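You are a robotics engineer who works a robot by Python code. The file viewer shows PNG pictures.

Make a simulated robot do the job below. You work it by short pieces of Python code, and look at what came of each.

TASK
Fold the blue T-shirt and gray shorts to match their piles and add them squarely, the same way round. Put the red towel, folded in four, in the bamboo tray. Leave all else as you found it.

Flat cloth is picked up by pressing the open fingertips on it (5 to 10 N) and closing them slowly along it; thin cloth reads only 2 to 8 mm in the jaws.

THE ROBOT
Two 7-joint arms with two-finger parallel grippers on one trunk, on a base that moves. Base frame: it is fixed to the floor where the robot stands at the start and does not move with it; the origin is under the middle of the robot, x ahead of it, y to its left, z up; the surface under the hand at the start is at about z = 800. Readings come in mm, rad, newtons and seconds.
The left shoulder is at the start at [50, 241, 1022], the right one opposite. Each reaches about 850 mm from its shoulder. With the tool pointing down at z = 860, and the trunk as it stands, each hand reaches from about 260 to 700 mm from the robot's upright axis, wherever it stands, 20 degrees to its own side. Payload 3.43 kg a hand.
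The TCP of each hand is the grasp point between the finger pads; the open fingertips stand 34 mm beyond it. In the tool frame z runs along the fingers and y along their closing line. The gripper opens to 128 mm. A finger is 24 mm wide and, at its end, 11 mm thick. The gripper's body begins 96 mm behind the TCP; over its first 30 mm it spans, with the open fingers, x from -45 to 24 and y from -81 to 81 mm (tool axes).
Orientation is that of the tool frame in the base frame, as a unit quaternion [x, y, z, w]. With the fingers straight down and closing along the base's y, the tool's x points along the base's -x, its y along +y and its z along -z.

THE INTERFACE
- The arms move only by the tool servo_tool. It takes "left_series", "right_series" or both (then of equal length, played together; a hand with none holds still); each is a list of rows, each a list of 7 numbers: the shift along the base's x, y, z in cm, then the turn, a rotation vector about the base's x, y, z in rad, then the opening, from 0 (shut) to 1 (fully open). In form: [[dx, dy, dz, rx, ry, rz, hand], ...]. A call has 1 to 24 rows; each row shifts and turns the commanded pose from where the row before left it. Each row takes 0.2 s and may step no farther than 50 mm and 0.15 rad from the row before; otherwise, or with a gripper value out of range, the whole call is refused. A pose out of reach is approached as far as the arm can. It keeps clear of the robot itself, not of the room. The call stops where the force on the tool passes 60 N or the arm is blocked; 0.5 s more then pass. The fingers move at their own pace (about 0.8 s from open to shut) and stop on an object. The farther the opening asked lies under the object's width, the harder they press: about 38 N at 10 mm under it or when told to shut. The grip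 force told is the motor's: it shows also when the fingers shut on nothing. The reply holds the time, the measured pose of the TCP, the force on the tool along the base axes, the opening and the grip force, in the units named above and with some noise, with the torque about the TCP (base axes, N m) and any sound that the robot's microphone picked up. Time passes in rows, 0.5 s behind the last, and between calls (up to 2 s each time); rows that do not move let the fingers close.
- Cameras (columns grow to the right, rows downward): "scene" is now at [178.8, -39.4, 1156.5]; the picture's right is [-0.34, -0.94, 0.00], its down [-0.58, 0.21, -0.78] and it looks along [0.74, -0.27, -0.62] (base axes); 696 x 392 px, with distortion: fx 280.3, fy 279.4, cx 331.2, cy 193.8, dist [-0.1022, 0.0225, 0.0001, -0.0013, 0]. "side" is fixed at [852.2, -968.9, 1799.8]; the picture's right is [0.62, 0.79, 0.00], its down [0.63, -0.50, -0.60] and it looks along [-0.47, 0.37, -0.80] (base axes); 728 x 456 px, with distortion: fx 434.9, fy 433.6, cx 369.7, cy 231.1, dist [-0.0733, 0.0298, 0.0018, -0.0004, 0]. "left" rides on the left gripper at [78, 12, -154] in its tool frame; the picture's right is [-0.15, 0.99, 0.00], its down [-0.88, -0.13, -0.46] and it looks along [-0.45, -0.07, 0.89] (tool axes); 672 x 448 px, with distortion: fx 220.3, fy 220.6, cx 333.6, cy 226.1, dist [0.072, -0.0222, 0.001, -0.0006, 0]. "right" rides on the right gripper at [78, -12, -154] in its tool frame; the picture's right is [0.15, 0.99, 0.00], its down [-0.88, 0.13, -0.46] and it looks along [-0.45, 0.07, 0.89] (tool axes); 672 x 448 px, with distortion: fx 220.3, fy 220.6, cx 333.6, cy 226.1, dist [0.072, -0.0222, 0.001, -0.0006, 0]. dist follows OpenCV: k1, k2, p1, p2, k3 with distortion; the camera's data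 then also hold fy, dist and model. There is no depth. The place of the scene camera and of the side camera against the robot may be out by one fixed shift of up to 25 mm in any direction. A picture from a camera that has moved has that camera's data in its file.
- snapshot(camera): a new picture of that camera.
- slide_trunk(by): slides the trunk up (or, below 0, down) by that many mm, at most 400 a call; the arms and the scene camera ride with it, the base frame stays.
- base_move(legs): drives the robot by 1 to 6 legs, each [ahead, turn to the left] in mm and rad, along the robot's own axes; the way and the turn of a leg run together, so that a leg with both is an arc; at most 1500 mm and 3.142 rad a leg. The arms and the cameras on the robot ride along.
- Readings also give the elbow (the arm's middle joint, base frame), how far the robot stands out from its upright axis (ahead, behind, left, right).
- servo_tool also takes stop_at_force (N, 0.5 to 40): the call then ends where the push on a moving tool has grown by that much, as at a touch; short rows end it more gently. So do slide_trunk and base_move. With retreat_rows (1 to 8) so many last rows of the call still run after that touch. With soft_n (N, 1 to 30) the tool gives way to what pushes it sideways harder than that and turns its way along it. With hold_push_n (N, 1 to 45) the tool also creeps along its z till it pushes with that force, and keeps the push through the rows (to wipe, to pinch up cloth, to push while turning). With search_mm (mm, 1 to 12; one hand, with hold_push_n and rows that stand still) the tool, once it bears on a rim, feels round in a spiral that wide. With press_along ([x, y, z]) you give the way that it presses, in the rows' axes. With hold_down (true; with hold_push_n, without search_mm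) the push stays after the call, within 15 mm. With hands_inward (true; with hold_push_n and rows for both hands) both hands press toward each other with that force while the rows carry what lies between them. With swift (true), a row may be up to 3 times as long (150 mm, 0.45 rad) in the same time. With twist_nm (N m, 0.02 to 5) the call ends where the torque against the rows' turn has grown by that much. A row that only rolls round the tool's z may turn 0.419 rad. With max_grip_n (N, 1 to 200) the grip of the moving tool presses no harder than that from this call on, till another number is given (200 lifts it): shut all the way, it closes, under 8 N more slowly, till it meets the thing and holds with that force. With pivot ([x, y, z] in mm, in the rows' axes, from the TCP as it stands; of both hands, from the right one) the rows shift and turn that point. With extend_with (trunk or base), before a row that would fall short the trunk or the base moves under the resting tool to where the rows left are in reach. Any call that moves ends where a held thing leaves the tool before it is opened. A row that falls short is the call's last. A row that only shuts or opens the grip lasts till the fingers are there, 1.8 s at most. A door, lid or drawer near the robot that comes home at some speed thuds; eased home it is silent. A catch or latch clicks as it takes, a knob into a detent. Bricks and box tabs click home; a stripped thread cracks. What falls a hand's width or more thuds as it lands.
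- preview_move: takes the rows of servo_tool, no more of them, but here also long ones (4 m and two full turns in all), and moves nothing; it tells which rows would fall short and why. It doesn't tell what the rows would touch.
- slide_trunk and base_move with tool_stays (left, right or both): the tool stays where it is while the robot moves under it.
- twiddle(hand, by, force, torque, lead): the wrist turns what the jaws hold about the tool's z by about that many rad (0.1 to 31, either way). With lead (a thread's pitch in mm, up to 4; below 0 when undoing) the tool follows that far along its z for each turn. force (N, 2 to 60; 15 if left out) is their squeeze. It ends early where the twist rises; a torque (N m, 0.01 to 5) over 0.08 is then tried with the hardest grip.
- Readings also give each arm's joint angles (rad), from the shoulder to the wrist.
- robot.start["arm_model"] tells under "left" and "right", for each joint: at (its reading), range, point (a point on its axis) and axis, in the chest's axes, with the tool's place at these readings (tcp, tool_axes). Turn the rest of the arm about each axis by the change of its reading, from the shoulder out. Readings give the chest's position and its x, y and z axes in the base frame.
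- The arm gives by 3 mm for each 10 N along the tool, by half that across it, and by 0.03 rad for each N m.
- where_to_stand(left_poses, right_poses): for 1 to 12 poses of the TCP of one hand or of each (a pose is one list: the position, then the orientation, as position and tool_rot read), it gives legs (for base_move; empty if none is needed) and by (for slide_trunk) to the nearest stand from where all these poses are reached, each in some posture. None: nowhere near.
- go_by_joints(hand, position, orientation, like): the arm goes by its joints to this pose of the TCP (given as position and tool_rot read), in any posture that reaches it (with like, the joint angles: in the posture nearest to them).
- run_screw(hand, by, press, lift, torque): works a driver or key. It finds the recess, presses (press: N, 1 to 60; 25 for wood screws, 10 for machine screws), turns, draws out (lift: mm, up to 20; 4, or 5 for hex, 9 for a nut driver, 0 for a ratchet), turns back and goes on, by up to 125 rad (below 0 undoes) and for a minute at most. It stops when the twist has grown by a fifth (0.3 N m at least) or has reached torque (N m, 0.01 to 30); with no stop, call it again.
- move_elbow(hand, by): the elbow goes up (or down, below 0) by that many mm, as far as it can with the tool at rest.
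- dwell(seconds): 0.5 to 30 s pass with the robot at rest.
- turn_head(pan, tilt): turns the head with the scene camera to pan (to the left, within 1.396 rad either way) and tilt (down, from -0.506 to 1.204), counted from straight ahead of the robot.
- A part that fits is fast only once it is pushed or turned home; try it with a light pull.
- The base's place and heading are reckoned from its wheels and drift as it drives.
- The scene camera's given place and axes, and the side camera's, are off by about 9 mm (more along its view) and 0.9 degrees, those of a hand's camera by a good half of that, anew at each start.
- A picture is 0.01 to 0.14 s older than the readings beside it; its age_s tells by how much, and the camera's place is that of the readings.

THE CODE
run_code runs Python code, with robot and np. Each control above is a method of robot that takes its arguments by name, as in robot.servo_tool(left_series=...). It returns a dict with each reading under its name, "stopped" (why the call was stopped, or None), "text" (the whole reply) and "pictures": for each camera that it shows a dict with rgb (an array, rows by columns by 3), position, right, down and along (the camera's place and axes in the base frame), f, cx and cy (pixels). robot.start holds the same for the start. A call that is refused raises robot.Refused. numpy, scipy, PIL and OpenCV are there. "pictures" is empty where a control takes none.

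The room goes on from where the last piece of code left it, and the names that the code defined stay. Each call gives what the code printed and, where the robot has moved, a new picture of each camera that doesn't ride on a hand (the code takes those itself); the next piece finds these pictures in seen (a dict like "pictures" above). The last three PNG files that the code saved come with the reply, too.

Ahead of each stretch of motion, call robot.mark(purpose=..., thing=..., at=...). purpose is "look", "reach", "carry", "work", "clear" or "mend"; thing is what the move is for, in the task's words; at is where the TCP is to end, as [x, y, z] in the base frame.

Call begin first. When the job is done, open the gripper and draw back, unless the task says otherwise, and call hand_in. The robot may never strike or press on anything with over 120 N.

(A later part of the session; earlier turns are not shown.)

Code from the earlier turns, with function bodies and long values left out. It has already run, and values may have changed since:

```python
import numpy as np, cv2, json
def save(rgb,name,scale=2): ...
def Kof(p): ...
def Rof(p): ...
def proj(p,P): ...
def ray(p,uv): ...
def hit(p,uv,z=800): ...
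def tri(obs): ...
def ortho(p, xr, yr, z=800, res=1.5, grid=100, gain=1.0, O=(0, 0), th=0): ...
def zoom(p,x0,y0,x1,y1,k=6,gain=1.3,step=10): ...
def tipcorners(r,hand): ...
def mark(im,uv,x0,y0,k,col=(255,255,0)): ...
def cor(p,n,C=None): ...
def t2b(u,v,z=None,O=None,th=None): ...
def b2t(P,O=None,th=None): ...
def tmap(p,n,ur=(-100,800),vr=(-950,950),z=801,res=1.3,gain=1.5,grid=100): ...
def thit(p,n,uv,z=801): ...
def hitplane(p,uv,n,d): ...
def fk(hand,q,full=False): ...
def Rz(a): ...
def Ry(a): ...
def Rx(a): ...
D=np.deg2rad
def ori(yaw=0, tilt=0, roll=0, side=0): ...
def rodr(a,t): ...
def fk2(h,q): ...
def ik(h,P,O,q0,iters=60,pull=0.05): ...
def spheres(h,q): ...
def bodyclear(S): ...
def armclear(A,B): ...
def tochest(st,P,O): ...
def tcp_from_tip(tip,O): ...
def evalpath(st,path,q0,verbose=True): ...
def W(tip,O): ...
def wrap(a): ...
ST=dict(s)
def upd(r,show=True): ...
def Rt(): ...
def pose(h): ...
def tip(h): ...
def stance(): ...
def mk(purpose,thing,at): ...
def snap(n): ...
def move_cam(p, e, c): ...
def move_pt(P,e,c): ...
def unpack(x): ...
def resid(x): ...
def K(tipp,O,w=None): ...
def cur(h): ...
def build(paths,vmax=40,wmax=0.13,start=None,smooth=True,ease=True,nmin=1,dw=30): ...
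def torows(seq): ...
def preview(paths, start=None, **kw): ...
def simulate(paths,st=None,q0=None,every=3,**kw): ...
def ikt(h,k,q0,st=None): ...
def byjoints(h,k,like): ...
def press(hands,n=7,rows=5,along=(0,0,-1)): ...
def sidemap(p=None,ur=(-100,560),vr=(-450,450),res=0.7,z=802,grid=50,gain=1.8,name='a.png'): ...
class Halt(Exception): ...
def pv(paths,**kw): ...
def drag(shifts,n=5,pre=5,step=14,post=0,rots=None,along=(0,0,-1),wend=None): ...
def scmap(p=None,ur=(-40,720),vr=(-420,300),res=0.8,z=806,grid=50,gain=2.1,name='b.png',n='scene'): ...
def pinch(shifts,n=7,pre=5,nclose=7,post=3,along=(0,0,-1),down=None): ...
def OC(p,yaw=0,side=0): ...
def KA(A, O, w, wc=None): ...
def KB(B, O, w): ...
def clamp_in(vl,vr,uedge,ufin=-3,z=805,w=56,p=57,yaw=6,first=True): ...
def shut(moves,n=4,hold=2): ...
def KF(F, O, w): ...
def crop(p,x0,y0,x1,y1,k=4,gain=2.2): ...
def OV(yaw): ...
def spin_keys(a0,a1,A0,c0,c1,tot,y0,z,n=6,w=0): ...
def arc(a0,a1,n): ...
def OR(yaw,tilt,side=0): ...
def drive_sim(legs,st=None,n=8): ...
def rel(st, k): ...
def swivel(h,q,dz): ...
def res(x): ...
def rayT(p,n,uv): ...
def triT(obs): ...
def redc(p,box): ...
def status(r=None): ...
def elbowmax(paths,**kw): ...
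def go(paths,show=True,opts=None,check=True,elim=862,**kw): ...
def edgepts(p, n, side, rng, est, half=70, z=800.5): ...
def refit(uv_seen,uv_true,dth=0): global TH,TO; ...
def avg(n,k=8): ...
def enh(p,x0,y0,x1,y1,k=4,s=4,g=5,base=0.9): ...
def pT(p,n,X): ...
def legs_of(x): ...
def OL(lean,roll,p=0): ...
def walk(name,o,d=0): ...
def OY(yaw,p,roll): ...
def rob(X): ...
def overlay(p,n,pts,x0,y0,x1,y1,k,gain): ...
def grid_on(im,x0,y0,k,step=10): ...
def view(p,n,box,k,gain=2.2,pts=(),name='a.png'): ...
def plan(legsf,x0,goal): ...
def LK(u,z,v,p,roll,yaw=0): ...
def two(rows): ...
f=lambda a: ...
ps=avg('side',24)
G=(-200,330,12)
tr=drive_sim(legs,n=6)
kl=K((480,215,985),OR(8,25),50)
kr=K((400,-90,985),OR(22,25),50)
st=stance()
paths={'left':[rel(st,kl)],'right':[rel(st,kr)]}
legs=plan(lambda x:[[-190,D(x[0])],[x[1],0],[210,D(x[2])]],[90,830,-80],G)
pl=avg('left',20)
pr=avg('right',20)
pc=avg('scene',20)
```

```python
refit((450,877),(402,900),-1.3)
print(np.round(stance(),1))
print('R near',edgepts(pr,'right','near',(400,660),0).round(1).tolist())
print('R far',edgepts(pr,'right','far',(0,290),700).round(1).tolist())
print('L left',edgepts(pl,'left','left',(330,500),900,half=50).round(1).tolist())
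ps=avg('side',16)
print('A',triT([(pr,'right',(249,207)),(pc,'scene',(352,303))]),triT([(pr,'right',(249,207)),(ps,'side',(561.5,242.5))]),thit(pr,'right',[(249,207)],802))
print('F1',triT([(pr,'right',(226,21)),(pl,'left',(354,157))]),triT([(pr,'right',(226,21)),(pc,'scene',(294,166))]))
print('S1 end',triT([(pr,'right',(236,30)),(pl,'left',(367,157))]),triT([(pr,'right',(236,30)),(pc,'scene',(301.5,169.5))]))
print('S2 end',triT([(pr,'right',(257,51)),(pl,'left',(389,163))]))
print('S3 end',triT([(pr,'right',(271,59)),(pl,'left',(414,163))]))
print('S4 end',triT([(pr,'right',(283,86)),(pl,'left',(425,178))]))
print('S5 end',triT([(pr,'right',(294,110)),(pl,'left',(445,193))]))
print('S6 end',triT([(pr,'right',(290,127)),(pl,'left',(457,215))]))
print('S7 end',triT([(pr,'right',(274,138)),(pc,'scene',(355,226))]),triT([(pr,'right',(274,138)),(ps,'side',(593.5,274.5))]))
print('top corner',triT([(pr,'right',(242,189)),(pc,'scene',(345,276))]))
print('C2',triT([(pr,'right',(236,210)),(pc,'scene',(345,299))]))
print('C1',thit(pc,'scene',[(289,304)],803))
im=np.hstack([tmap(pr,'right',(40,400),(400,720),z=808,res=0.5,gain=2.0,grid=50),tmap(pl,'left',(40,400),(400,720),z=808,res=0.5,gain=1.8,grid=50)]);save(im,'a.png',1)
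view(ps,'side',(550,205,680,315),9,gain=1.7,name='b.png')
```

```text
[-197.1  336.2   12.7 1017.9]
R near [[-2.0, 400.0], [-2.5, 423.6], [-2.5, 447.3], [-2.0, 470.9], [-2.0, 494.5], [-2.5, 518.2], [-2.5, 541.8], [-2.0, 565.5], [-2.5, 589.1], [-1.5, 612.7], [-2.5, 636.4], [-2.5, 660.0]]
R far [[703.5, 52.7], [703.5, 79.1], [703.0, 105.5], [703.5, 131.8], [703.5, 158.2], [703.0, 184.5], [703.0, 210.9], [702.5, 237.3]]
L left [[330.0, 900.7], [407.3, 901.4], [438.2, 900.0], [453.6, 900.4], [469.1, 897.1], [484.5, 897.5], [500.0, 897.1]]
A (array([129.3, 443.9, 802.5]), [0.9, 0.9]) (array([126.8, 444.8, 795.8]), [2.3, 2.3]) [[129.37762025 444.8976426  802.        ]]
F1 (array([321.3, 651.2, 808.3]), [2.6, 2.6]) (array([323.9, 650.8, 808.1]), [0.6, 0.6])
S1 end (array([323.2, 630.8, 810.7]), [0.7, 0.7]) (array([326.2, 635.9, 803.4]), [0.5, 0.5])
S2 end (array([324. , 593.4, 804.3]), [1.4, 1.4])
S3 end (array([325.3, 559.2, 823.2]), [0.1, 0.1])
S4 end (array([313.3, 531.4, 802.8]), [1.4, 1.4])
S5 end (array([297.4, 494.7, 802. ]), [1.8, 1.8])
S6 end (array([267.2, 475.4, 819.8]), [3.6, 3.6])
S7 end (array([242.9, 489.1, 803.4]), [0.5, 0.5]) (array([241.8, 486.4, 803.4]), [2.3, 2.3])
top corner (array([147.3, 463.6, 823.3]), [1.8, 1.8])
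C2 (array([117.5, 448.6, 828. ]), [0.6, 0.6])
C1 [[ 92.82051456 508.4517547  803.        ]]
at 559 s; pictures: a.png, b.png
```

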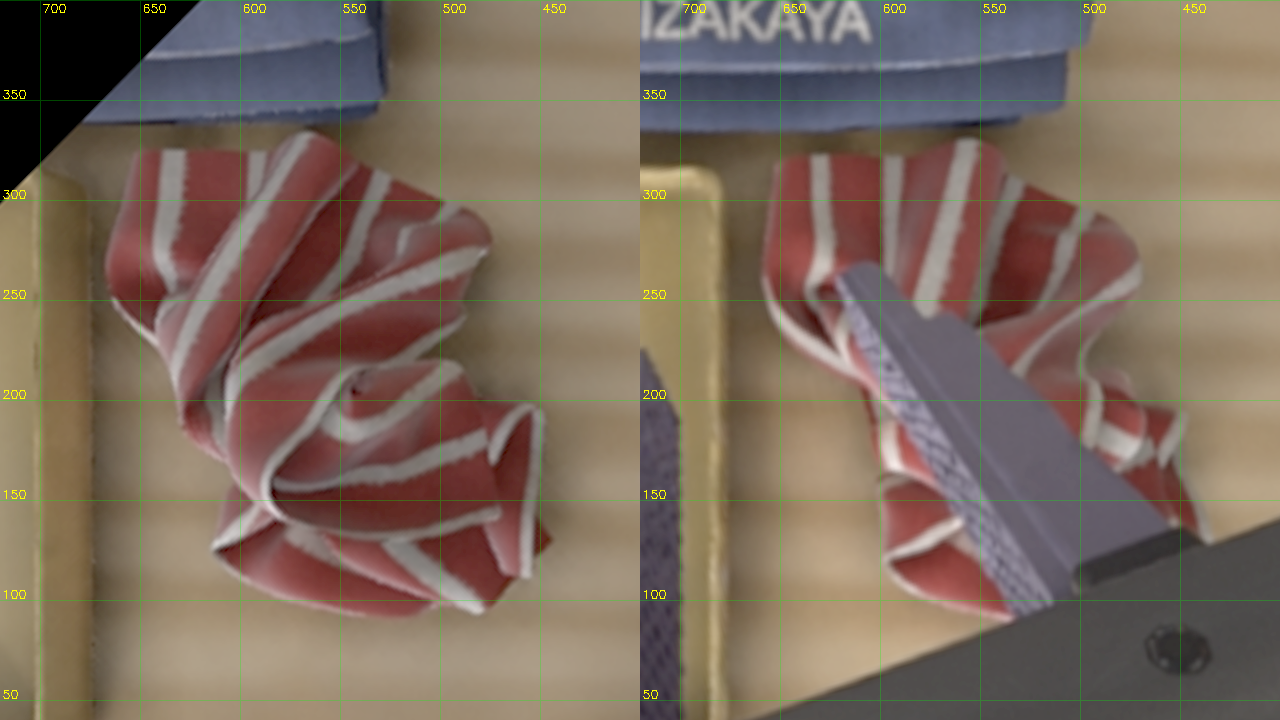

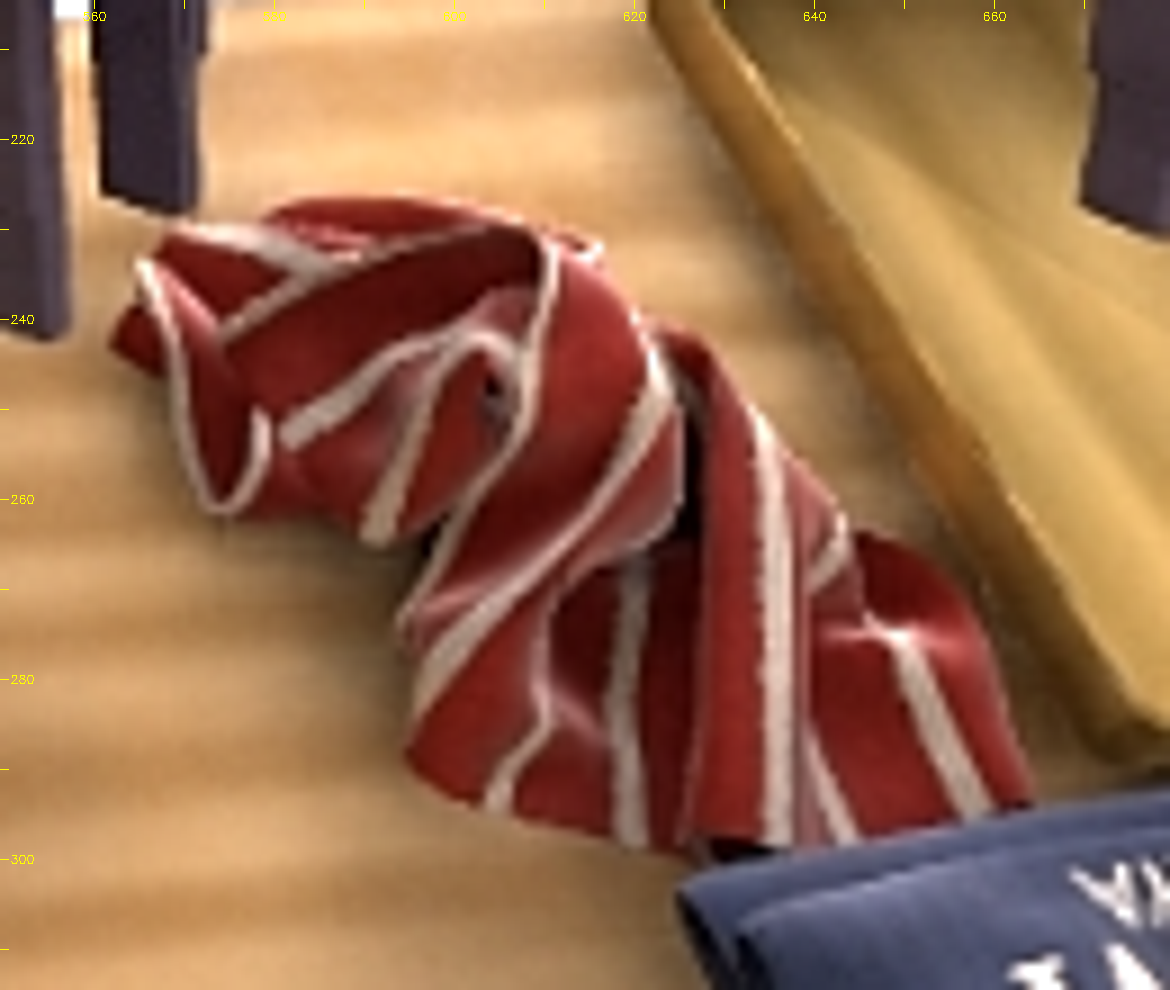

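```python
view(pl,'left',(150,110,350,330),4,gain=1.5,name='a.png')
view(pc,'scene',(40,120,290,300),4,gain=2.0,name='b.png')
def best(h,k,st,q0,n=10,seed=0):
    rs=np.random.RandomState(seed);out=[]
    for i in range(n):
        q,ep,er=ikt(h,k,np.array(q0)+(rs.randn(7)*0.5 if i else 0),st)
        if ep<2 and er<0.02:
            S=spheres(h,q);el=Rz(D(st[2]))@S[4,:3]+[st[0],st[1],st[3]];out.append((q,el,bodyclear(S),S))
            if i==0: break
    return out[0] if out else None
def test(st,kl,kr,ql=None,qr=None):
    a=best('left',kl,st,ST['left_joint angles'] if ql is None else ql);b=best('right',kr,st,ST['right_joint angles'] if qr is None else qr)
    f=lambda x:'none' if x is None else f"q={np.round(x[0],1)} el={x[1].round()} body={x[2]:.0f}"
    print(st,'L',f(a),'| R',f(b),'arms',None if a is None or b is None else round(armclear(a[3],b[3])));return a,b
print('tray')
for st in[(-230,430,35,1080),(-230,480,30,1080),(-240,470,45,1080),(-200,500,25,1080),(-230,520,40,1120)]:
    for pr_ in (20,35):
        test(st,K((60,840,815),OR(0,0,0)),K((285,840,815),OR(0,pr_,0)))
print('second fold')
for st in[(-200,330,0,1080),(-200,310,10,1080),(-230,310,5,1080)]:
    for v_ in(195,465):
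        test(st,K((85,v_,803),OR(0,10,0)),K((315,v_,803),OR(0,10,0)))
```

```text
tray
(-230, 430, 35, 1080) L q=[ 1.7  0.7 -1.7  1.7  1.6 -1.5 -2.7] el=[-220.  947. 1104.] body=174 | R none arms None
(-230, 430, 35, 1080) L q=[ 1.7  0.7 -1.7  1.7  1.6 -1.5 -2.7] el=[-220.  947. 1104.] body=174 | R none arms None
(-230, 480, 30, 1080) L q=[ 1.7  0.7 -1.7  1.9  1.6 -1.5 -2.5] el=[-193. 1001. 1110.] body=180 | R q=[ 1.6 -0.4 -1.7  0.5 -1.8  1.5  1.4] el=[ 112.  551. 1081.] body=45 arms 1
(-230, 480, 30, 1080) L q=[ 1.7  0.7 -1.7  1.9  1.6 -1.5 -2.5] el=[-193. 1001. 1110.] body=180 | R q=[ 1.6 -0.3 -1.8  0.8 -2.   1.5  1.7] el=[ 123.  543. 1080.] body=50 arms -50
(-240, 470, 45, 1080) L q=[ 1.7  0.3 -1.7  1.5  1.7 -1.5 -2.7] el=[-221.  945. 1104.] body=136 | R q=[ 1.6  0.1 -1.8  1.  -1.8  1.5  1.7] el=[ 197.  541. 1100.] body=110 arms 1
(-240, 470, 45, 1080) L q=[ 1.7  0.3 -1.7  1.5  1.7 -1.5 -2.7] el=[-221.  945. 1104.] body=136 | R q=[ 1.7  0.1 -1.9  1.2 -2.   1.5  1.9] el=[ 187.  552. 1102.] body=104 arms -50
(-200, 500, 25, 1080) L q=[ 1.7  0.9 -1.7  2.1  1.6 -1.5 -2.4] el=[-167. 1036. 1111.] body=175 | R none arms None
(-200, 500, 25, 1080) L q=[ 1.7  0.9 -1.7  2.1  1.6 -1.5 -2.4] el=[-167. 1036. 1111.] body=175 | R none arms None
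(-230, 520, 40, 1120) L q=[ 1.6  0.4 -1.7  1.8  1.6 -1.4 -2.5] el=[-188. 1004. 1132.] body=144 | R q=[ 1.6  0.2 -1.8  1.2 -1.8  1.4  1.8] el=[ 218.  545. 1122.] body=114 arms 1
(-230, 520, 40, 1120) L q=[ 1.6  0.4 -1.7  1.8  1.6 -1.4 -2.5] el=[-188. 1004. 1132.] body=144 | R q=[ 1.6  0.1 -1.9  1.3 -2.   1.5  2. ] el=[ 205.  562. 1123.] body=105 arms -50
second fold
(-200, 330, 0, 1080) L q=[ 1.8 -0.3 -1.7  1.8  1.6 -1.4 -1.1] el=[ 138.  470. 1138.] body=54 | R q=[ 1.6  0.6 -1.7  1.7 -1.7  1.4  1.1] el=[ 119.  -65. 1094.] body=165 arms 68
(-200, 330, 0, 1080) L none | R q=[ 1.6 -0.3 -1.7  0.9 -1.6  1.4  1.2] el=[ 143.  193. 1090.] body=57 arms None
(-200, 310, 10, 1080) L q=[ 1.8 -0.4 -1.7  1.7  1.6 -1.4 -1.2] el=[ 105.  482. 1131.] body=35 | R q=[ 1.6  0.8 -1.7  1.9 -1.7  1.4  1.3] el=[ 155.  -83. 1089.] body=187 arms 74
(-200, 310, 10, 1080) L q=[ 1.8  0.6 -1.8  2.4  1.4 -1.3 -1.5] el=[  36.  757. 1141.] body=76 | R q=[ 1.6 -0.1 -1.7  1.1 -1.6  1.4  1.4] el=[ 186.  177. 1097.] body=84 arms 76
(-230, 310, 5, 1080) L q=[ 1.8 -0.3 -1.7  1.7  1.6 -1.4 -1.3] el=[  97.  483. 1132.] body=58 | R q=[ 1.6  0.6 -1.7  1.6 -1.7  1.4  1.1] el=[ 118.  -65. 1091.] body=168 arms 68
(-230, 310, 5, 1080) L q=[ 1.8  0.7 -1.8  2.4  1.4 -1.4 -1.5] el=[  27.  759. 1131.] body=96 | R q=[ 1.6 -0.3 -1.7  0.8 -1.6  1.4  1.2] el=[ 124.  202. 1085.] body=58 arms 69
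at 559 s; pictures: a.png, b.png
```

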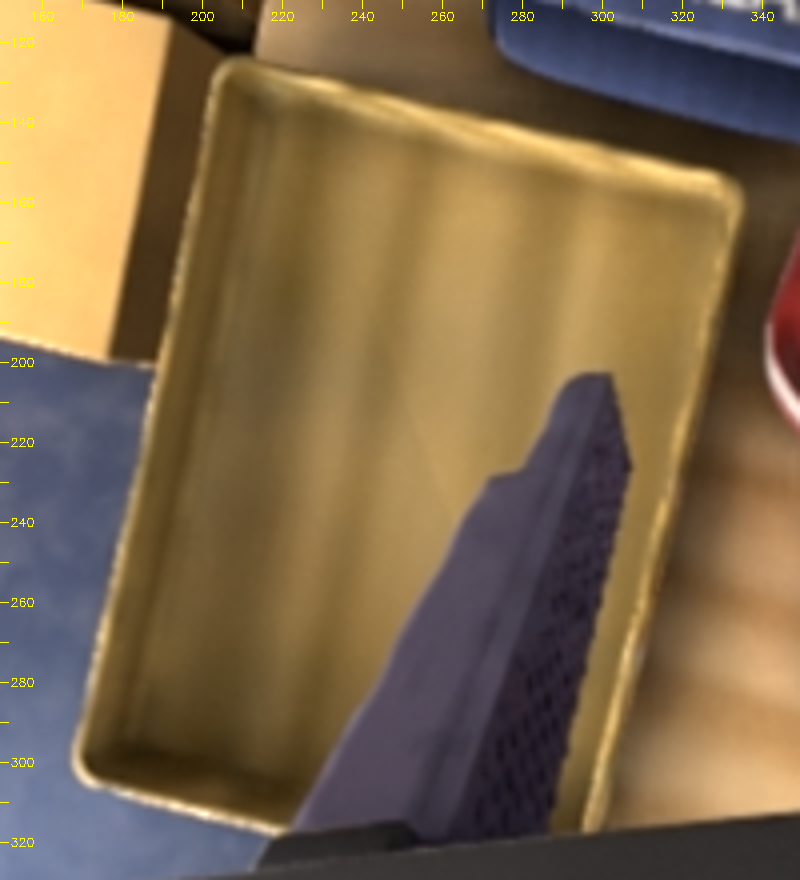

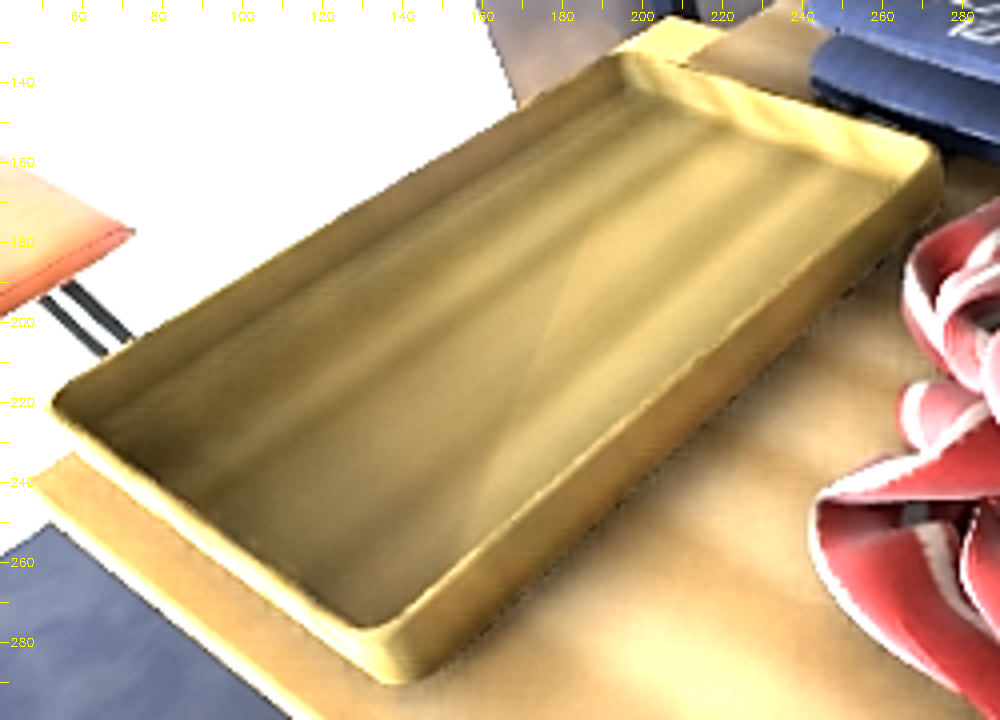

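```python
print('far-left',triT([(pl,'left',(205,125)),(pc,'scene',(195,133))]))
print('far-right',triT([(pl,'left',(334,155.5)),(pc,'scene',(273,156))]))
print('near-left',triT([(pl,'left',(169,303)),(pc,'scene',(52,220))]))
for z in(825,830,835):
    print(z,'L',thit(pl,'left',[(230,127),(310,149),(329,190),(300,300),(200,313),(172,278),(199,150)],z)[:,:2].round().tolist())
    print(z,'C',thit(pc,'scene',[(230,143),(240,192),(160,255),(90,250),(100,190)],z)[:,:2].round().tolist())
qL=np.array([1.7,0.5,-1.7,1.5,1.6,-1.4,-0.3]);qR=np.array([1.6,0.2,-1.7,1.1,-1.7,1.4,-0.3])
for st in[(-200,480,25,1090),(-220,470,35,1090),(-200,520,25,1090),(-190,440,30,1090),(-240,500,30,1090)]:
    for p_ in(0,15):
        test(st,K((282,838,812),OL(8,0,p_)),K((282,722,812),OL(8+10,180,p_)),qL,qR)
print(OL(8,0,0).round(2))
```

```text
far-left (array([309.2, 893.9, 822.6]), [0.1, 0.1])
far-right (array([307.5, 682. , 830.3]), [1.2, 1.2])
near-left (array([ 15.8, 888.3, 826.5]), [0.9, 0.9])
825 L [[315.0, 853.0], [311.0, 721.0], [256.0, 677.0], [72.0, 681.0], [10.0, 836.0], [56.0, 895.0], [269.0, 894.0]]
825 C [[310.0, 793.0], [205.0, 674.0], [59.0, 684.0], [15.0, 777.0], [95.0, 890.0]]
830 L [[314.0, 850.0], [310.0, 720.0], [255.0, 676.0], [74.0, 680.0], [13.0, 834.0], [58.0, 891.0], [268.0, 891.0]]
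830 C [[305.0, 786.0], [201.0, 669.0], [57.0, 679.0], [15.0, 770.0], [93.0, 882.0]]
835 L [[312.0, 847.0], [308.0, 719.0], [255.0, 676.0], [76.0, 680.0], [16.0, 831.0], [60.0, 887.0], [267.0, 887.0]]
835 C [[299.0, 779.0], [197.0, 664.0], [56.0, 674.0], [14.0, 764.0], [91.0, 873.0]]
(-200, 480, 25, 1090) L q=[ 1.6  0.2 -1.7  1.1  1.5 -1.6 -1.2] el=[  -2.  897. 1099.] body=125 | R q=[ 1.1  0.2 -0.9  1.4 -2.1  1.7  3. ] el=[217. 366. 960.] body=107 arms 42
(-200, 480, 25, 1090) L q=[ 1.6  0.5 -1.6  1.5  1.3 -1.4 -0.9] el=[ -48.  950. 1090.] body=151 | R q=[ 1.7  0.3 -1.9  1.6 -1.8  1.  -2.9] el=[ 247.  350. 1138.] body=128 arms 43
(-220, 470, 35, 1090) L q=[ 1.5 -0.3 -1.5  0.3  1.4 -1.6 -1.6] el=[ -18.  778. 1083.] body=57 | R none arms None
(-220, 470, 35, 1090) L q=[ 1.5  0.1 -1.6  1.1  1.3 -1.3 -1.2] el=[ -74.  889. 1081.] body=111 | R q=[ 1.8  0.5 -1.9  1.7 -1.8  1.1 -2.8] el=[ 263.  351. 1134.] body=156 arms 43
(-200, 520, 25, 1090) L q=[ 1.6  0.2 -1.7  1.1  1.5 -1.6 -1.1] el=[   8.  922. 1101.] body=117 | R q=[ 1.   0.3 -0.9  1.6 -2.1  1.7  3. ] el=[217. 373. 944.] body=117 arms 42
(-200, 520, 25, 1090) L q=[ 1.6  0.4 -1.7  1.5  1.3 -1.4 -0.8] el=[ -32.  974. 1094.] body=143 | R q=[ 1.8  0.4 -1.9  1.8 -1.8  1.  -2.8] el=[ 252.  352. 1143.] body=143 arms 43
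(-190, 440, 30, 1090) L q=[ 1.6  0.2 -1.6  0.9  1.5 -1.6 -1.3] el=[ -14.  853. 1093.] body=115 | R none arms None
(-190, 440, 30, 1090) L q=[ 1.6  0.4 -1.6  1.4  1.3 -1.4 -1.1] el=[ -66.  911. 1085.] body=145 | R q=[ 1.7  0.3 -1.9  1.6 -1.8  1.1 -2.8] el=[ 266.  352. 1136.] body=127 arms 43
(-240, 500, 30, 1090) L q=[ 1.5 -0.2 -1.6  0.5  1.4 -1.6 -1.4] el=[ -18.  818. 1084.] body=69 | R none arms None
(-240, 500, 30, 1090) L q=[ 1.5  0.2 -1.6  1.1  1.3 -1.4 -1.1] el=[ -65.  915. 1083.] body=115 | R q=[ 1.7  0.5 -1.9  1.7 -1.8  1.  -2.9] el=[ 230.  347. 1133.] body=153 arms 43
[[-0.    1.    0.  ]
 [ 0.99  0.    0.14]
 [ 0.14  0.   -0.99]]
at 559 s; pictures: none, as the robot has not moved
```

```python
OLf=OL(10,0,-3.5);ORf=Rz(D(-66))@OL(18,0,-3.5)
hl=K((306,636,868),OL(10,0,0),26);hr=K((240,492,868),ORf,36)
paths={'left':[K((275,640,940),OL(14,0,12)@Rz(D(25)),36),hl],'right':[K((228,420,945),Rz(D(-62))@OL(22,0,0),44),hr]}
q=simulate(paths,every=2)
paths2={'left':[K((306,638,803),OLf,34)],'right':[K((241,494,802),ORf,36)]}
simulate(paths2,start={'left':hl,'right':hr},q0=q,every=3);
pv(paths)
```

```text
0 l e=0/0.00 q=[ 2.5  0.8 -2.   1.9  1.9 -1.4 -2. ] el=[-101.  811. 1203.] body=175 | r e=0/0.00 q=[ 2.   0.7 -1.2  2.1 -1.4  1.7  1.1] el=[ 171.   -5. 1127.] body=85 arms=174
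2 l e=0/0.00 q=[ 2.4  0.7 -1.9  1.8  1.8 -1.5 -1.8] el=[ -75.  804. 1195.] body=169 | r e=0/0.00 q=[ 2.   0.6 -1.3  2.  -1.4  1.7  1.1] el=[ 168.    6. 1143.] body=83 arms=155
4 l e=0/0.00 q=[ 2.3  0.6 -1.9  1.7  1.8 -1.6 -1.5] el=[ -46.  789. 1190.] body=160 | r e=0/0.00 q=[ 2.1  0.5 -1.4  2.  -1.4  1.6  1.2] el=[ 171.   31. 1156.] body=81 arms=134
6 l e=0/0.00 q=[ 2.2  0.6 -1.9  1.6  1.8 -1.6 -1.3] el=[ -20.  775. 1181.] body=151 | r e=0/0.00 q=[ 2.1  0.4 -1.5  1.9 -1.4  1.5  1.2] el=[ 174.   61. 1163.] body=86 arms=105
8 l e=0/0.00 q=[ 2.1  0.5 -1.9  1.5  1.8 -1.6 -1.2] el=[   8.  758. 1166.] body=143 | r e=0/0.00 q=[ 2.1  0.3 -1.6  1.8 -1.4  1.5  1.3] el=[ 180.   94. 1160.] body=102 arms=74
10 l e=0/0.00 q=[ 2.   0.4 -1.9  1.3  1.8 -1.7 -1. ] el=[  37.  741. 1137.] body=136 | r e=0/0.00 q=[ 2.   0.2 -1.6  1.7 -1.5  1.4  1.3] el=[ 189.  133. 1140.] body=110 arms=52
11 l e=0/0.00 q=[ 2.   0.4 -1.9  1.2  1.8 -1.7 -1. ] el=[  45.  737. 1128.] body=135 | r e=0/0.00 q=[ 2.   0.2 -1.7  1.7 -1.5  1.4  1.3] el=[ 191.  144. 1133.] body=107 arms=48
0 l e=0/0.00 q=[ 2.   0.4 -1.9  1.2  1.8 -1.7 -1. ] el=[  45.  738. 1126.] body=136 | r e=0/0.00 q=[ 2.   0.2 -1.7  1.7 -1.5  1.4  1.3] el=[ 191.  144. 1134.] body=106 arms=48
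3 l e=0/0.00 q=[ 1.8  0.4 -1.9  1.2  1.8 -1.6 -1. ] el=[  59.  736. 1088.] body=138 | r e=0/0.00 q=[ 1.9  0.2 -1.7  1.7 -1.6  1.3  1.4] el=[ 201.  150. 1103.] body=109 arms=53
11 every row is in reach
at 559 s; pictures: scene, side
```

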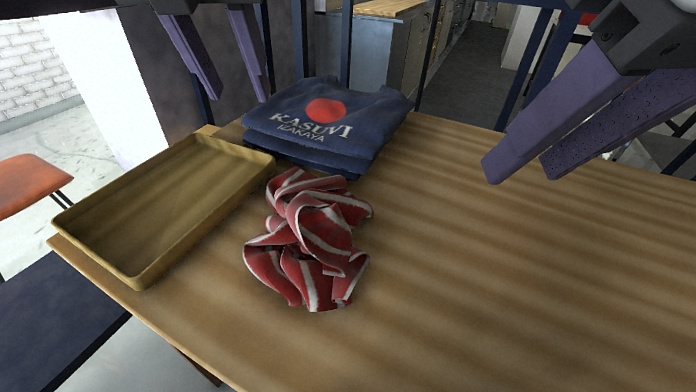

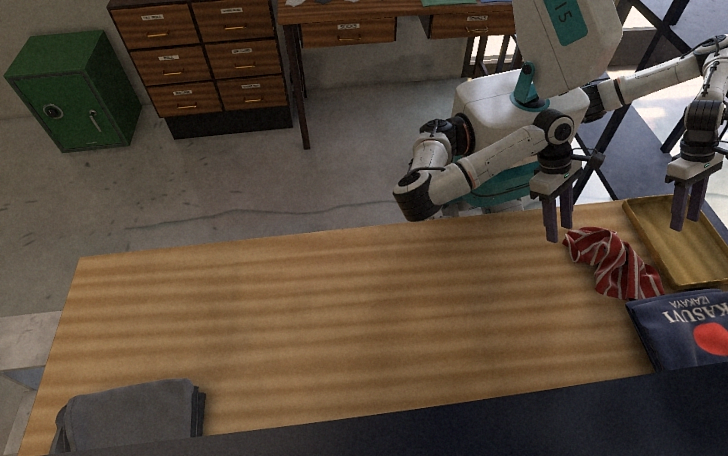

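```python
hl=K((308,636,862),OL(10,0,0),28);hr=K((240,490,866),ORf,38)
paths={'left':[K((275,642,940),OL(14,0,12)@Rz(D(25)),38),hl],'right':[K((228,420,945),Rz(D(-62))@OL(22,0,0),44),hr]}
mk('reach','red towel',(308,636,837))
go(paths)
pl2=avg('left',16);pr2=avg('right',16)
view(pl2,'left',(200,60,480,330),4,gain=1.8,name='a.png')
view(pr2,'right',(200,60,480,330),4,gain=2.0,name='b.png')
```

```text
rows 11
l tip [307.9 636.2 861.5] z [-0.    0.17 -0.99] F [-1.8  0.3  0.4] w 29.4 g 0.0 q [ 2.12  0.3  -2.17  1.23  2.06 -1.49 -1.06] el [  38.  715. 1166.]
r tip [239.3 490.3 865.7] z [ 0.26  0.18 -0.95] F [-0.2 -0.1  1.1] w 38.5 g 0.0 q [ 1.77  0.17 -1.45  1.69 -1.65  1.56  1.34] el [ 207.  146. 1080.]
stance [-197.1  336.2   12.7 1017.5] t 561.7 stopped None []
at 562 s; pictures: scene, side, a.png, b.png
```

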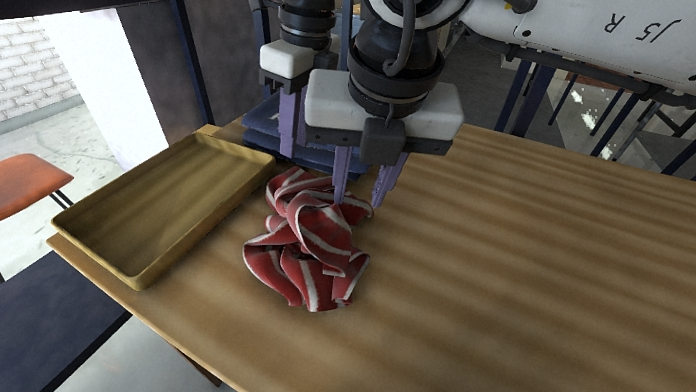

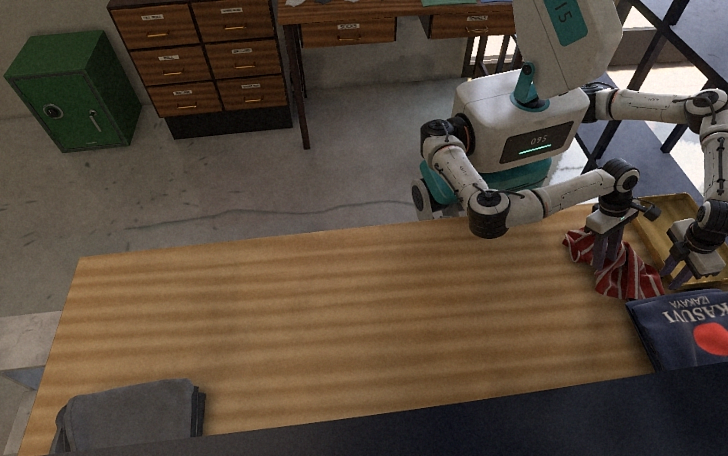

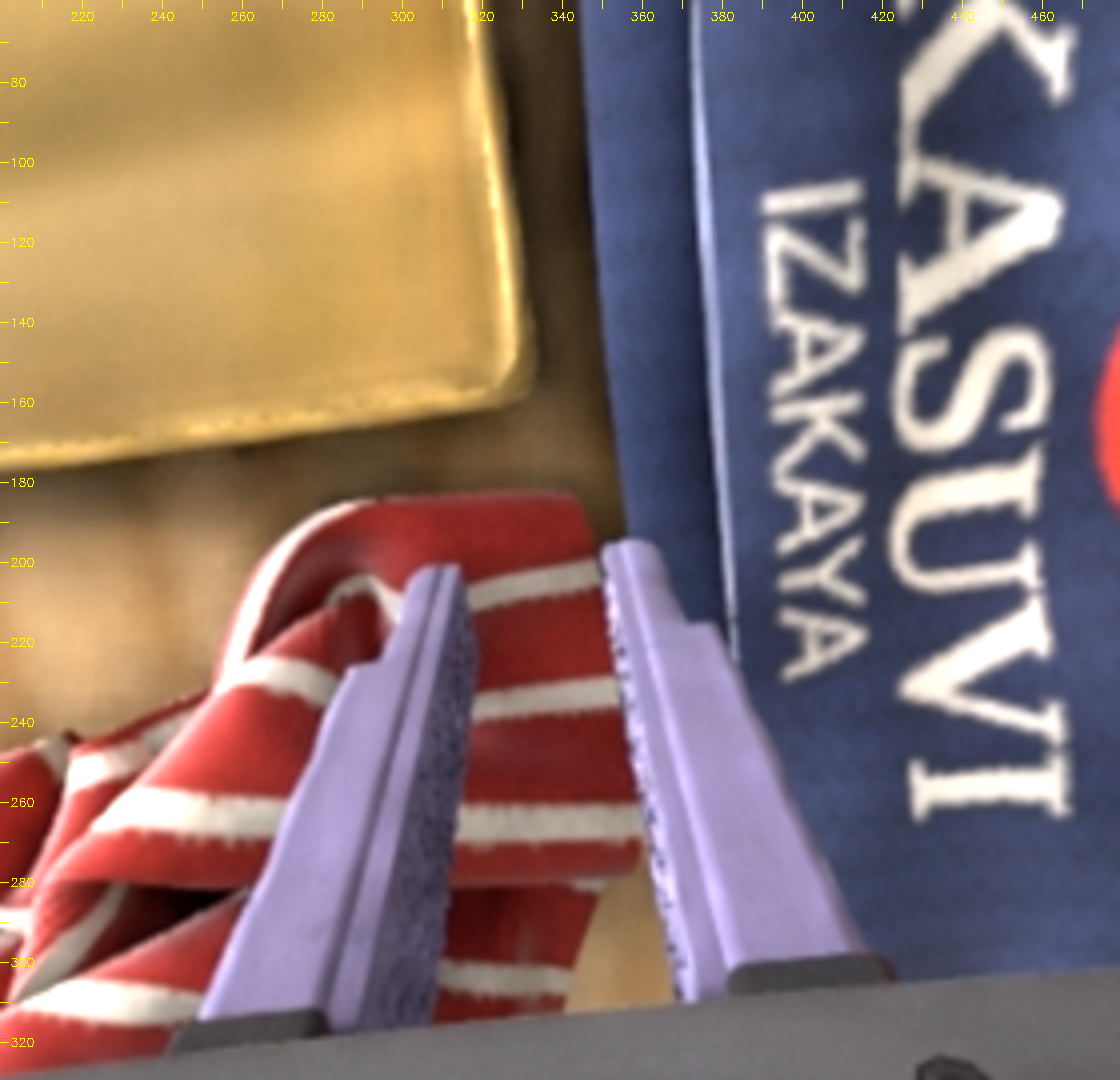

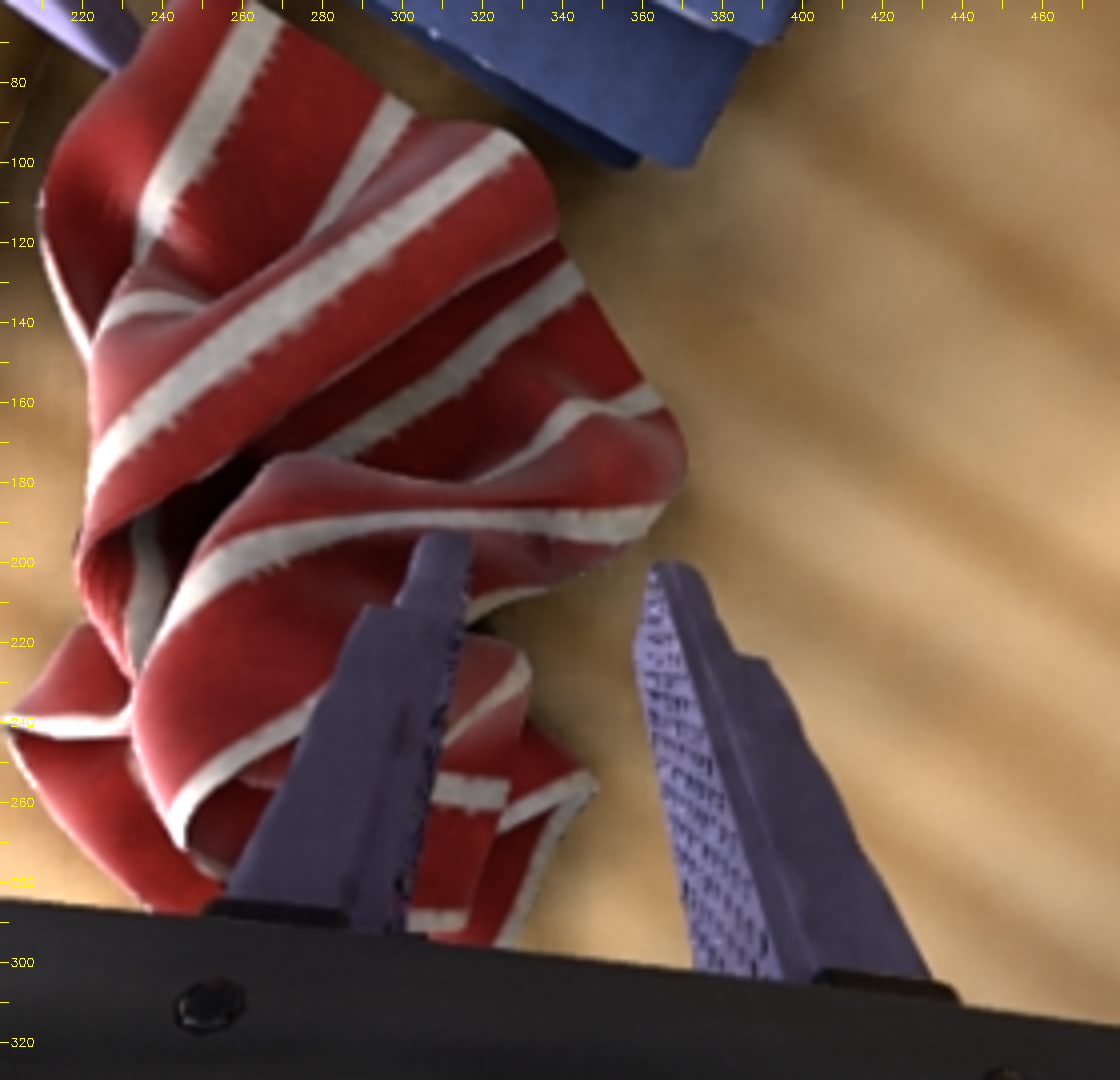

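```python
print('S6 end',triT([(pr,'right',(290,127)),(pr2,'right',(363,190))]),triT([(pc,'scene',(371,214)),(pr2,'right',(363,190))]))
print('S7 end',triT([(pr,'right',(274,138)),(pr2,'right',(339,207))]),thit(pr2,'right',[(339,207),(317,214)],803).round())
for z in(803,810,820): print(z,'S7 at 317,213',thit(pr2,'right',[(317,213)],z).round(), 'pr',pT(pr,'right',np.ravel(thit(pr2,'right',[(317,213)],z))).round(), 'pc',pT(pc,'scene',np.ravel(thit(pr2,'right',[(317,213)],z))).round())
print('lower leaf',triT([(pr,'right',(262,149)),(pr2,'right',(331,228))]))
print('F1',thit(pl2,'left',[(343,184),(348,198),(351,215),(310,184)],807).round(1),'pile',thit(pl2,'left',[(355,185),(356,196)],815).round(1))
def foot(k,w):
    T,O,_=k;out=[]
    for s in(1,-1):
        for a,b in((-12,w/2),(12,w/2),(12,w/2+11),(-12,w/2+11)): out.append(T+O[:,0]*a+O[:,1]*s*b)
    return out
im=np.hstack([tmap(pl2,'left',(220,380),(560,720),z=806,res=0.25,gain=1.8,grid=20),tmap(pr2,'right',(170,330),(420,580),z=806,res=0.25,gain=2.0,grid=20)]);save(im,'a.png',1)
view(pc,'scene',(300,170,390,260),11,gain=2.4,name='b.png')
```

```text
S6 end (array([269.8, 476.8, 817. ]), [1.7, 1.7]) (array([268.9, 476. , 812.5]), [0.9, 0.9])
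S7 end (array([240.2, 488.5, 806.3]), [2.5, 2.5]) [[238. 489. 803.]
 [217. 507. 803.]]
803 S7 at 317,213 [[218. 508. 803.]] pr [255. 141.] pc [337. 233.]
810 S7 at 317,213 [[219. 508. 810.]] pr [254. 139.] pc [337. 230.]
820 S7 at 317,213 [[220. 507. 820.]] pr [253. 137.] pc [338. 225.]
lower leaf (array([214.7, 484.8, 820.5]), [0.7, 0.7])
F1 [[318.4 650.2 807. ]
 [322.  634.3 807. ]
 [323.2 614.6 807. ]
 [282.8 654.9 807. ]] pile [[330.8 648.4 815. ]
 [330.6 636.8 815. ]]
at 562 s; pictures: a.png, b.png
```

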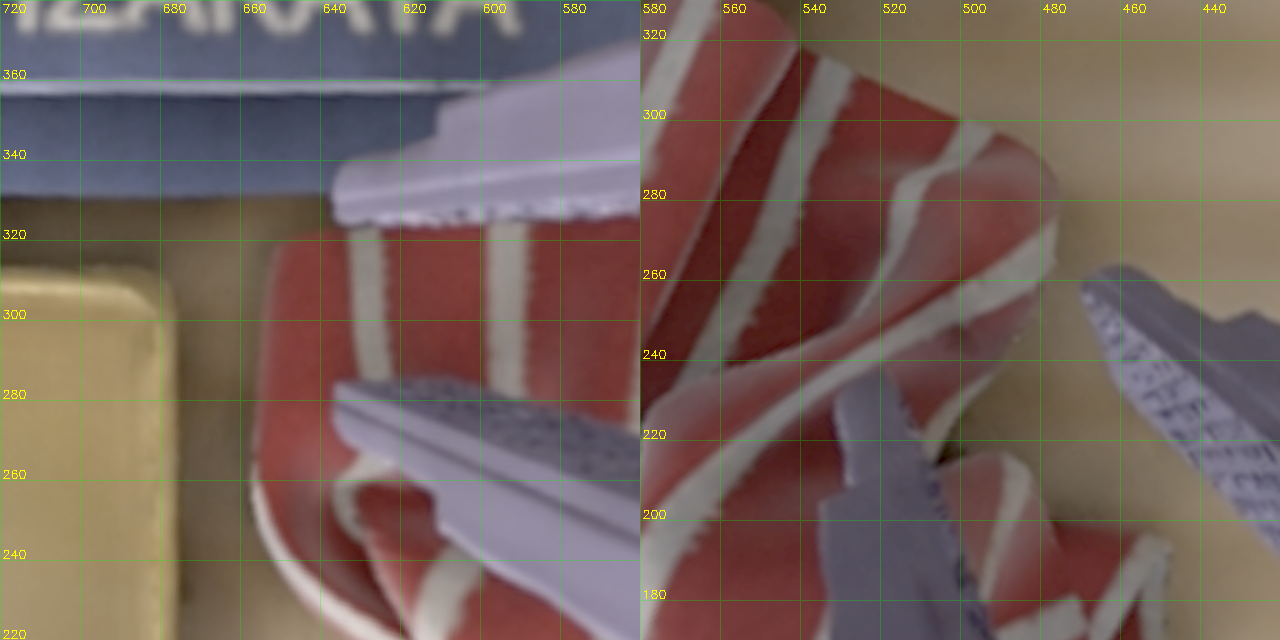

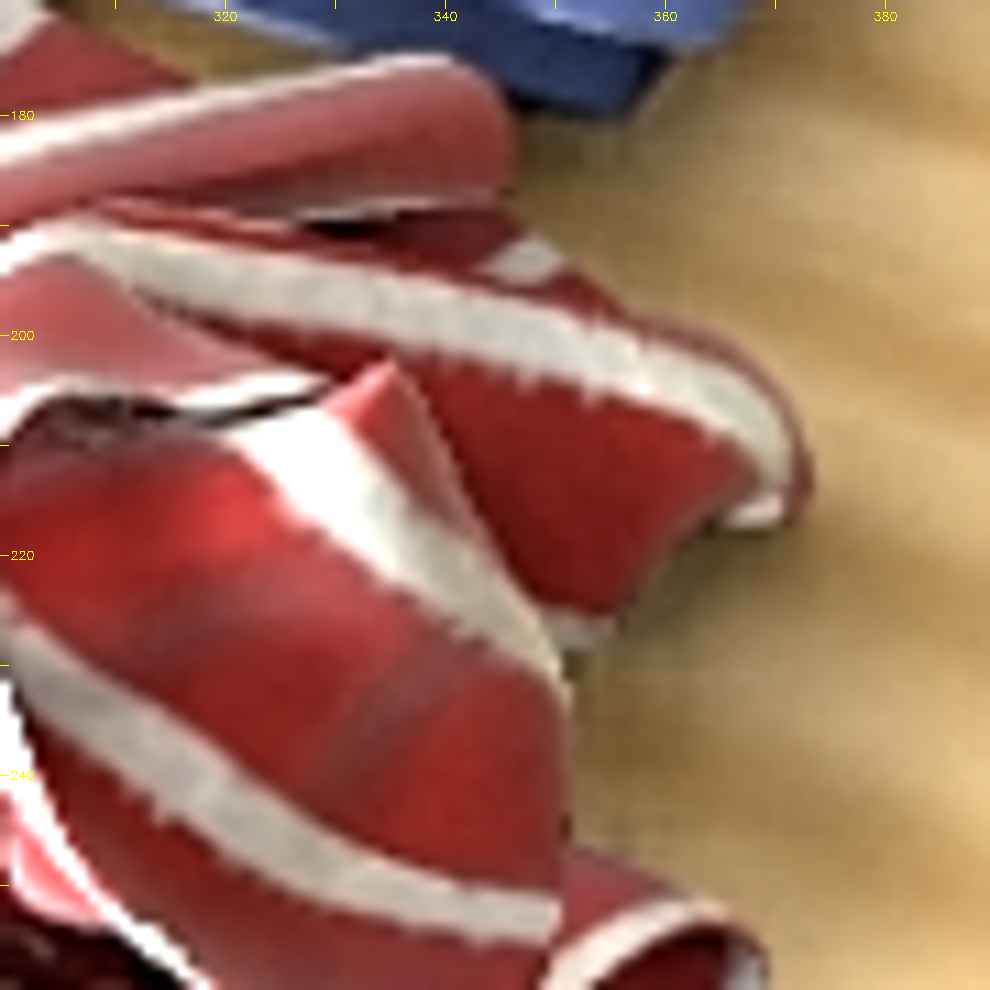

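```python
print(thit(pc,'scene',[(367,216),(364,217),(355,226),(347,193),(373,214)],802).round())
print('S5 end in scene',pT(pc,'scene',(297,495,802)),'S4',pT(pc,'scene',(313,531,803)))
print('S6 pts')
for uv in[(350,191),(330,190),(300,190),(275,193)]:
    print(uv,[ (z,pT(pc,'scene',np.ravel(thit(pr2,'right',[uv],z))).round().tolist()) for z in(815,825,835,845)],np.ravel(thit(pr2,'right',[uv],828)).round())
ps=avg('side',30);pr2=avg('right',30)
view(ps,'side',(582,258,622,302),24,gain=1.8,name='a.png')
view(pr2,'right',(305,150,385,235),12,gain=2.2,name='b.png')
```

```text
[[272. 482. 802.]
 [268. 485. 802.]
 [244. 490. 802.]
 [307. 533. 802.]
 [281. 475. 802.]]
S5 end in scene [365.19385462 203.73946419] S4 [349.33355057 190.8648411 ]
S6 pts
(350, 191) [(815, [361.0, 214.0]), (825, [361.0, 209.0]), (835, [361.0, 204.0]), (845, [361.0, 199.0])] [260. 489. 828.]
(330, 190) [(815, [346.0, 214.0]), (825, [347.0, 209.0]), (835, [347.0, 204.0]), (845, [348.0, 199.0])] [249. 508. 828.]
(300, 190) [(815, [324.0, 215.0]), (825, [325.0, 210.0]), (835, [326.0, 205.0]), (845, [327.0, 200.0])] [233. 535. 828.]
(275, 193) [(815, [305.0, 218.0]), (825, [307.0, 213.0]), (835, [308.0, 208.0]), (845, [310.0, 203.0])] [216. 556. 828.]
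at 562 s; pictures: a.png, b.png
```

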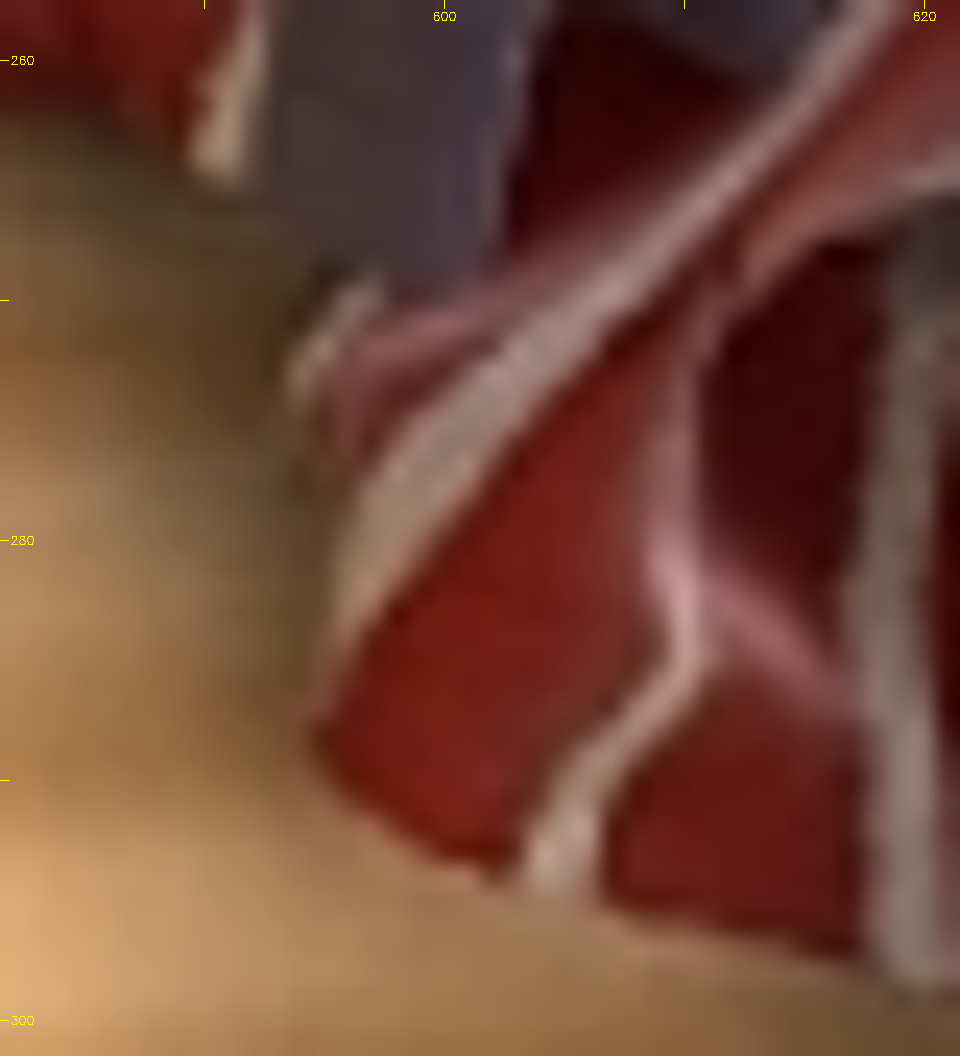

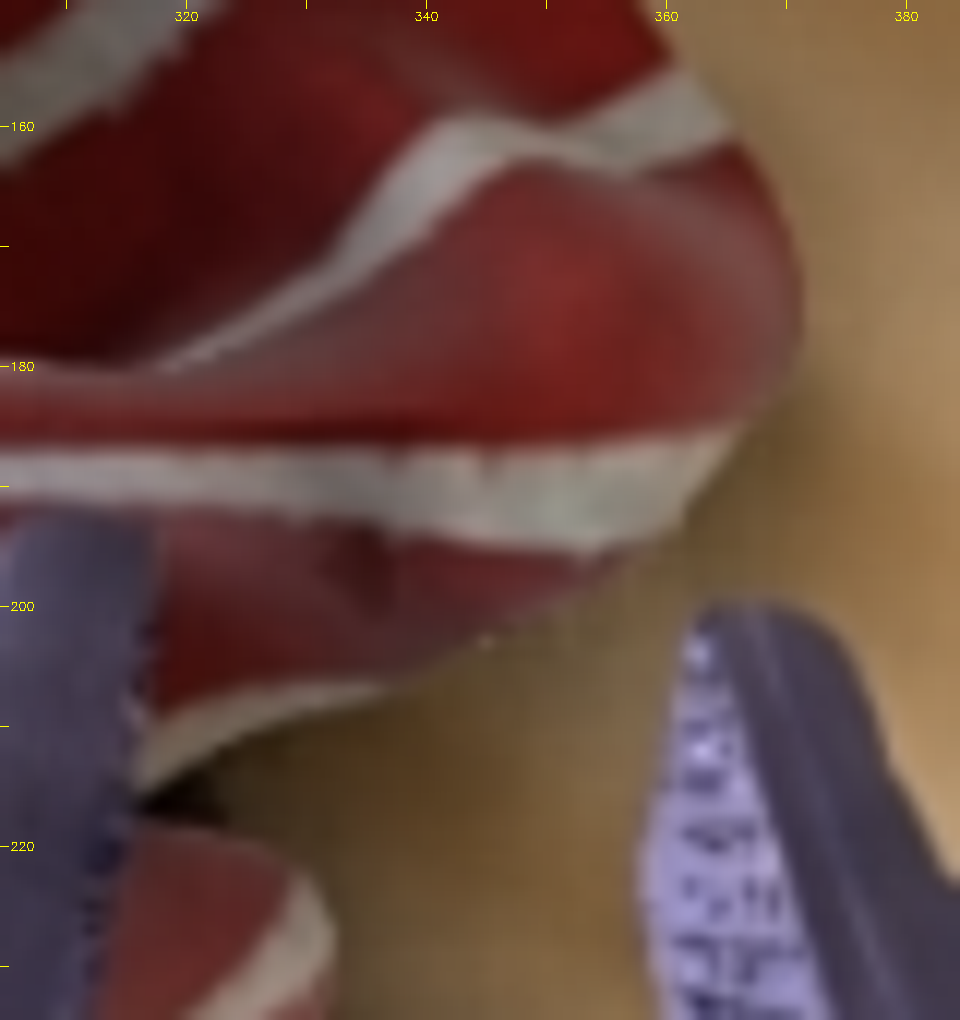

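```python
def KN(N,O,w): return K(np.array(N,float)+O[:,1]*w/2,O,w)
ORf=Rz(D(-66))@OL(16,0,-2.5)
paths={'left':[KN((299,638,826),OL(10,0,13),18),KN((297,638,806),OL(10,0,13),18),KN((284,637,805.2),OL(10,0,9),24),KN((280,637,805.5),OL(10,0,-3.5),34)],
       'right':[KN((246,503,842),ORf,50),KN((244,505,824),ORf,54),KN((242,509,812),ORf,54),KN((241,510,807.5),ORf,54)]}
mk('reach','red towel',(297,632,838))
go(paths,vmax=16,wmax=0.1)
pl3=avg('left',10);pr3=avg('right',10)
view(pl3,'left',(250,130,420,290),6,gain=1.8,name='a.png')
view(pr3,'right',(250,110,420,280),6,gain=2.0,name='b.png')
```

```text
rows 8
l tip [297.  636.9 804.7] z [-0.06  0.17 -0.98] F [-2.7  0.9  0.9] w 34.3 g 0.1 q [ 1.98  0.34 -2.1   1.26  1.95 -1.49 -1.01] el [  51.  728. 1127.]
r tip [253.3 485.  806.5] z [ 0.24  0.15 -0.96] F [0.1 0.3 1.3] w 53.5 g 0.0 q [ 1.67  0.18 -1.54  1.67 -1.73  1.49  1.31] el [ 213.  144. 1050.]
stance [-197.1  336.2   12.7 1018.2] t 564.1 stopped None []
at 564 s; pictures: scene, side, a.png, b.png
```

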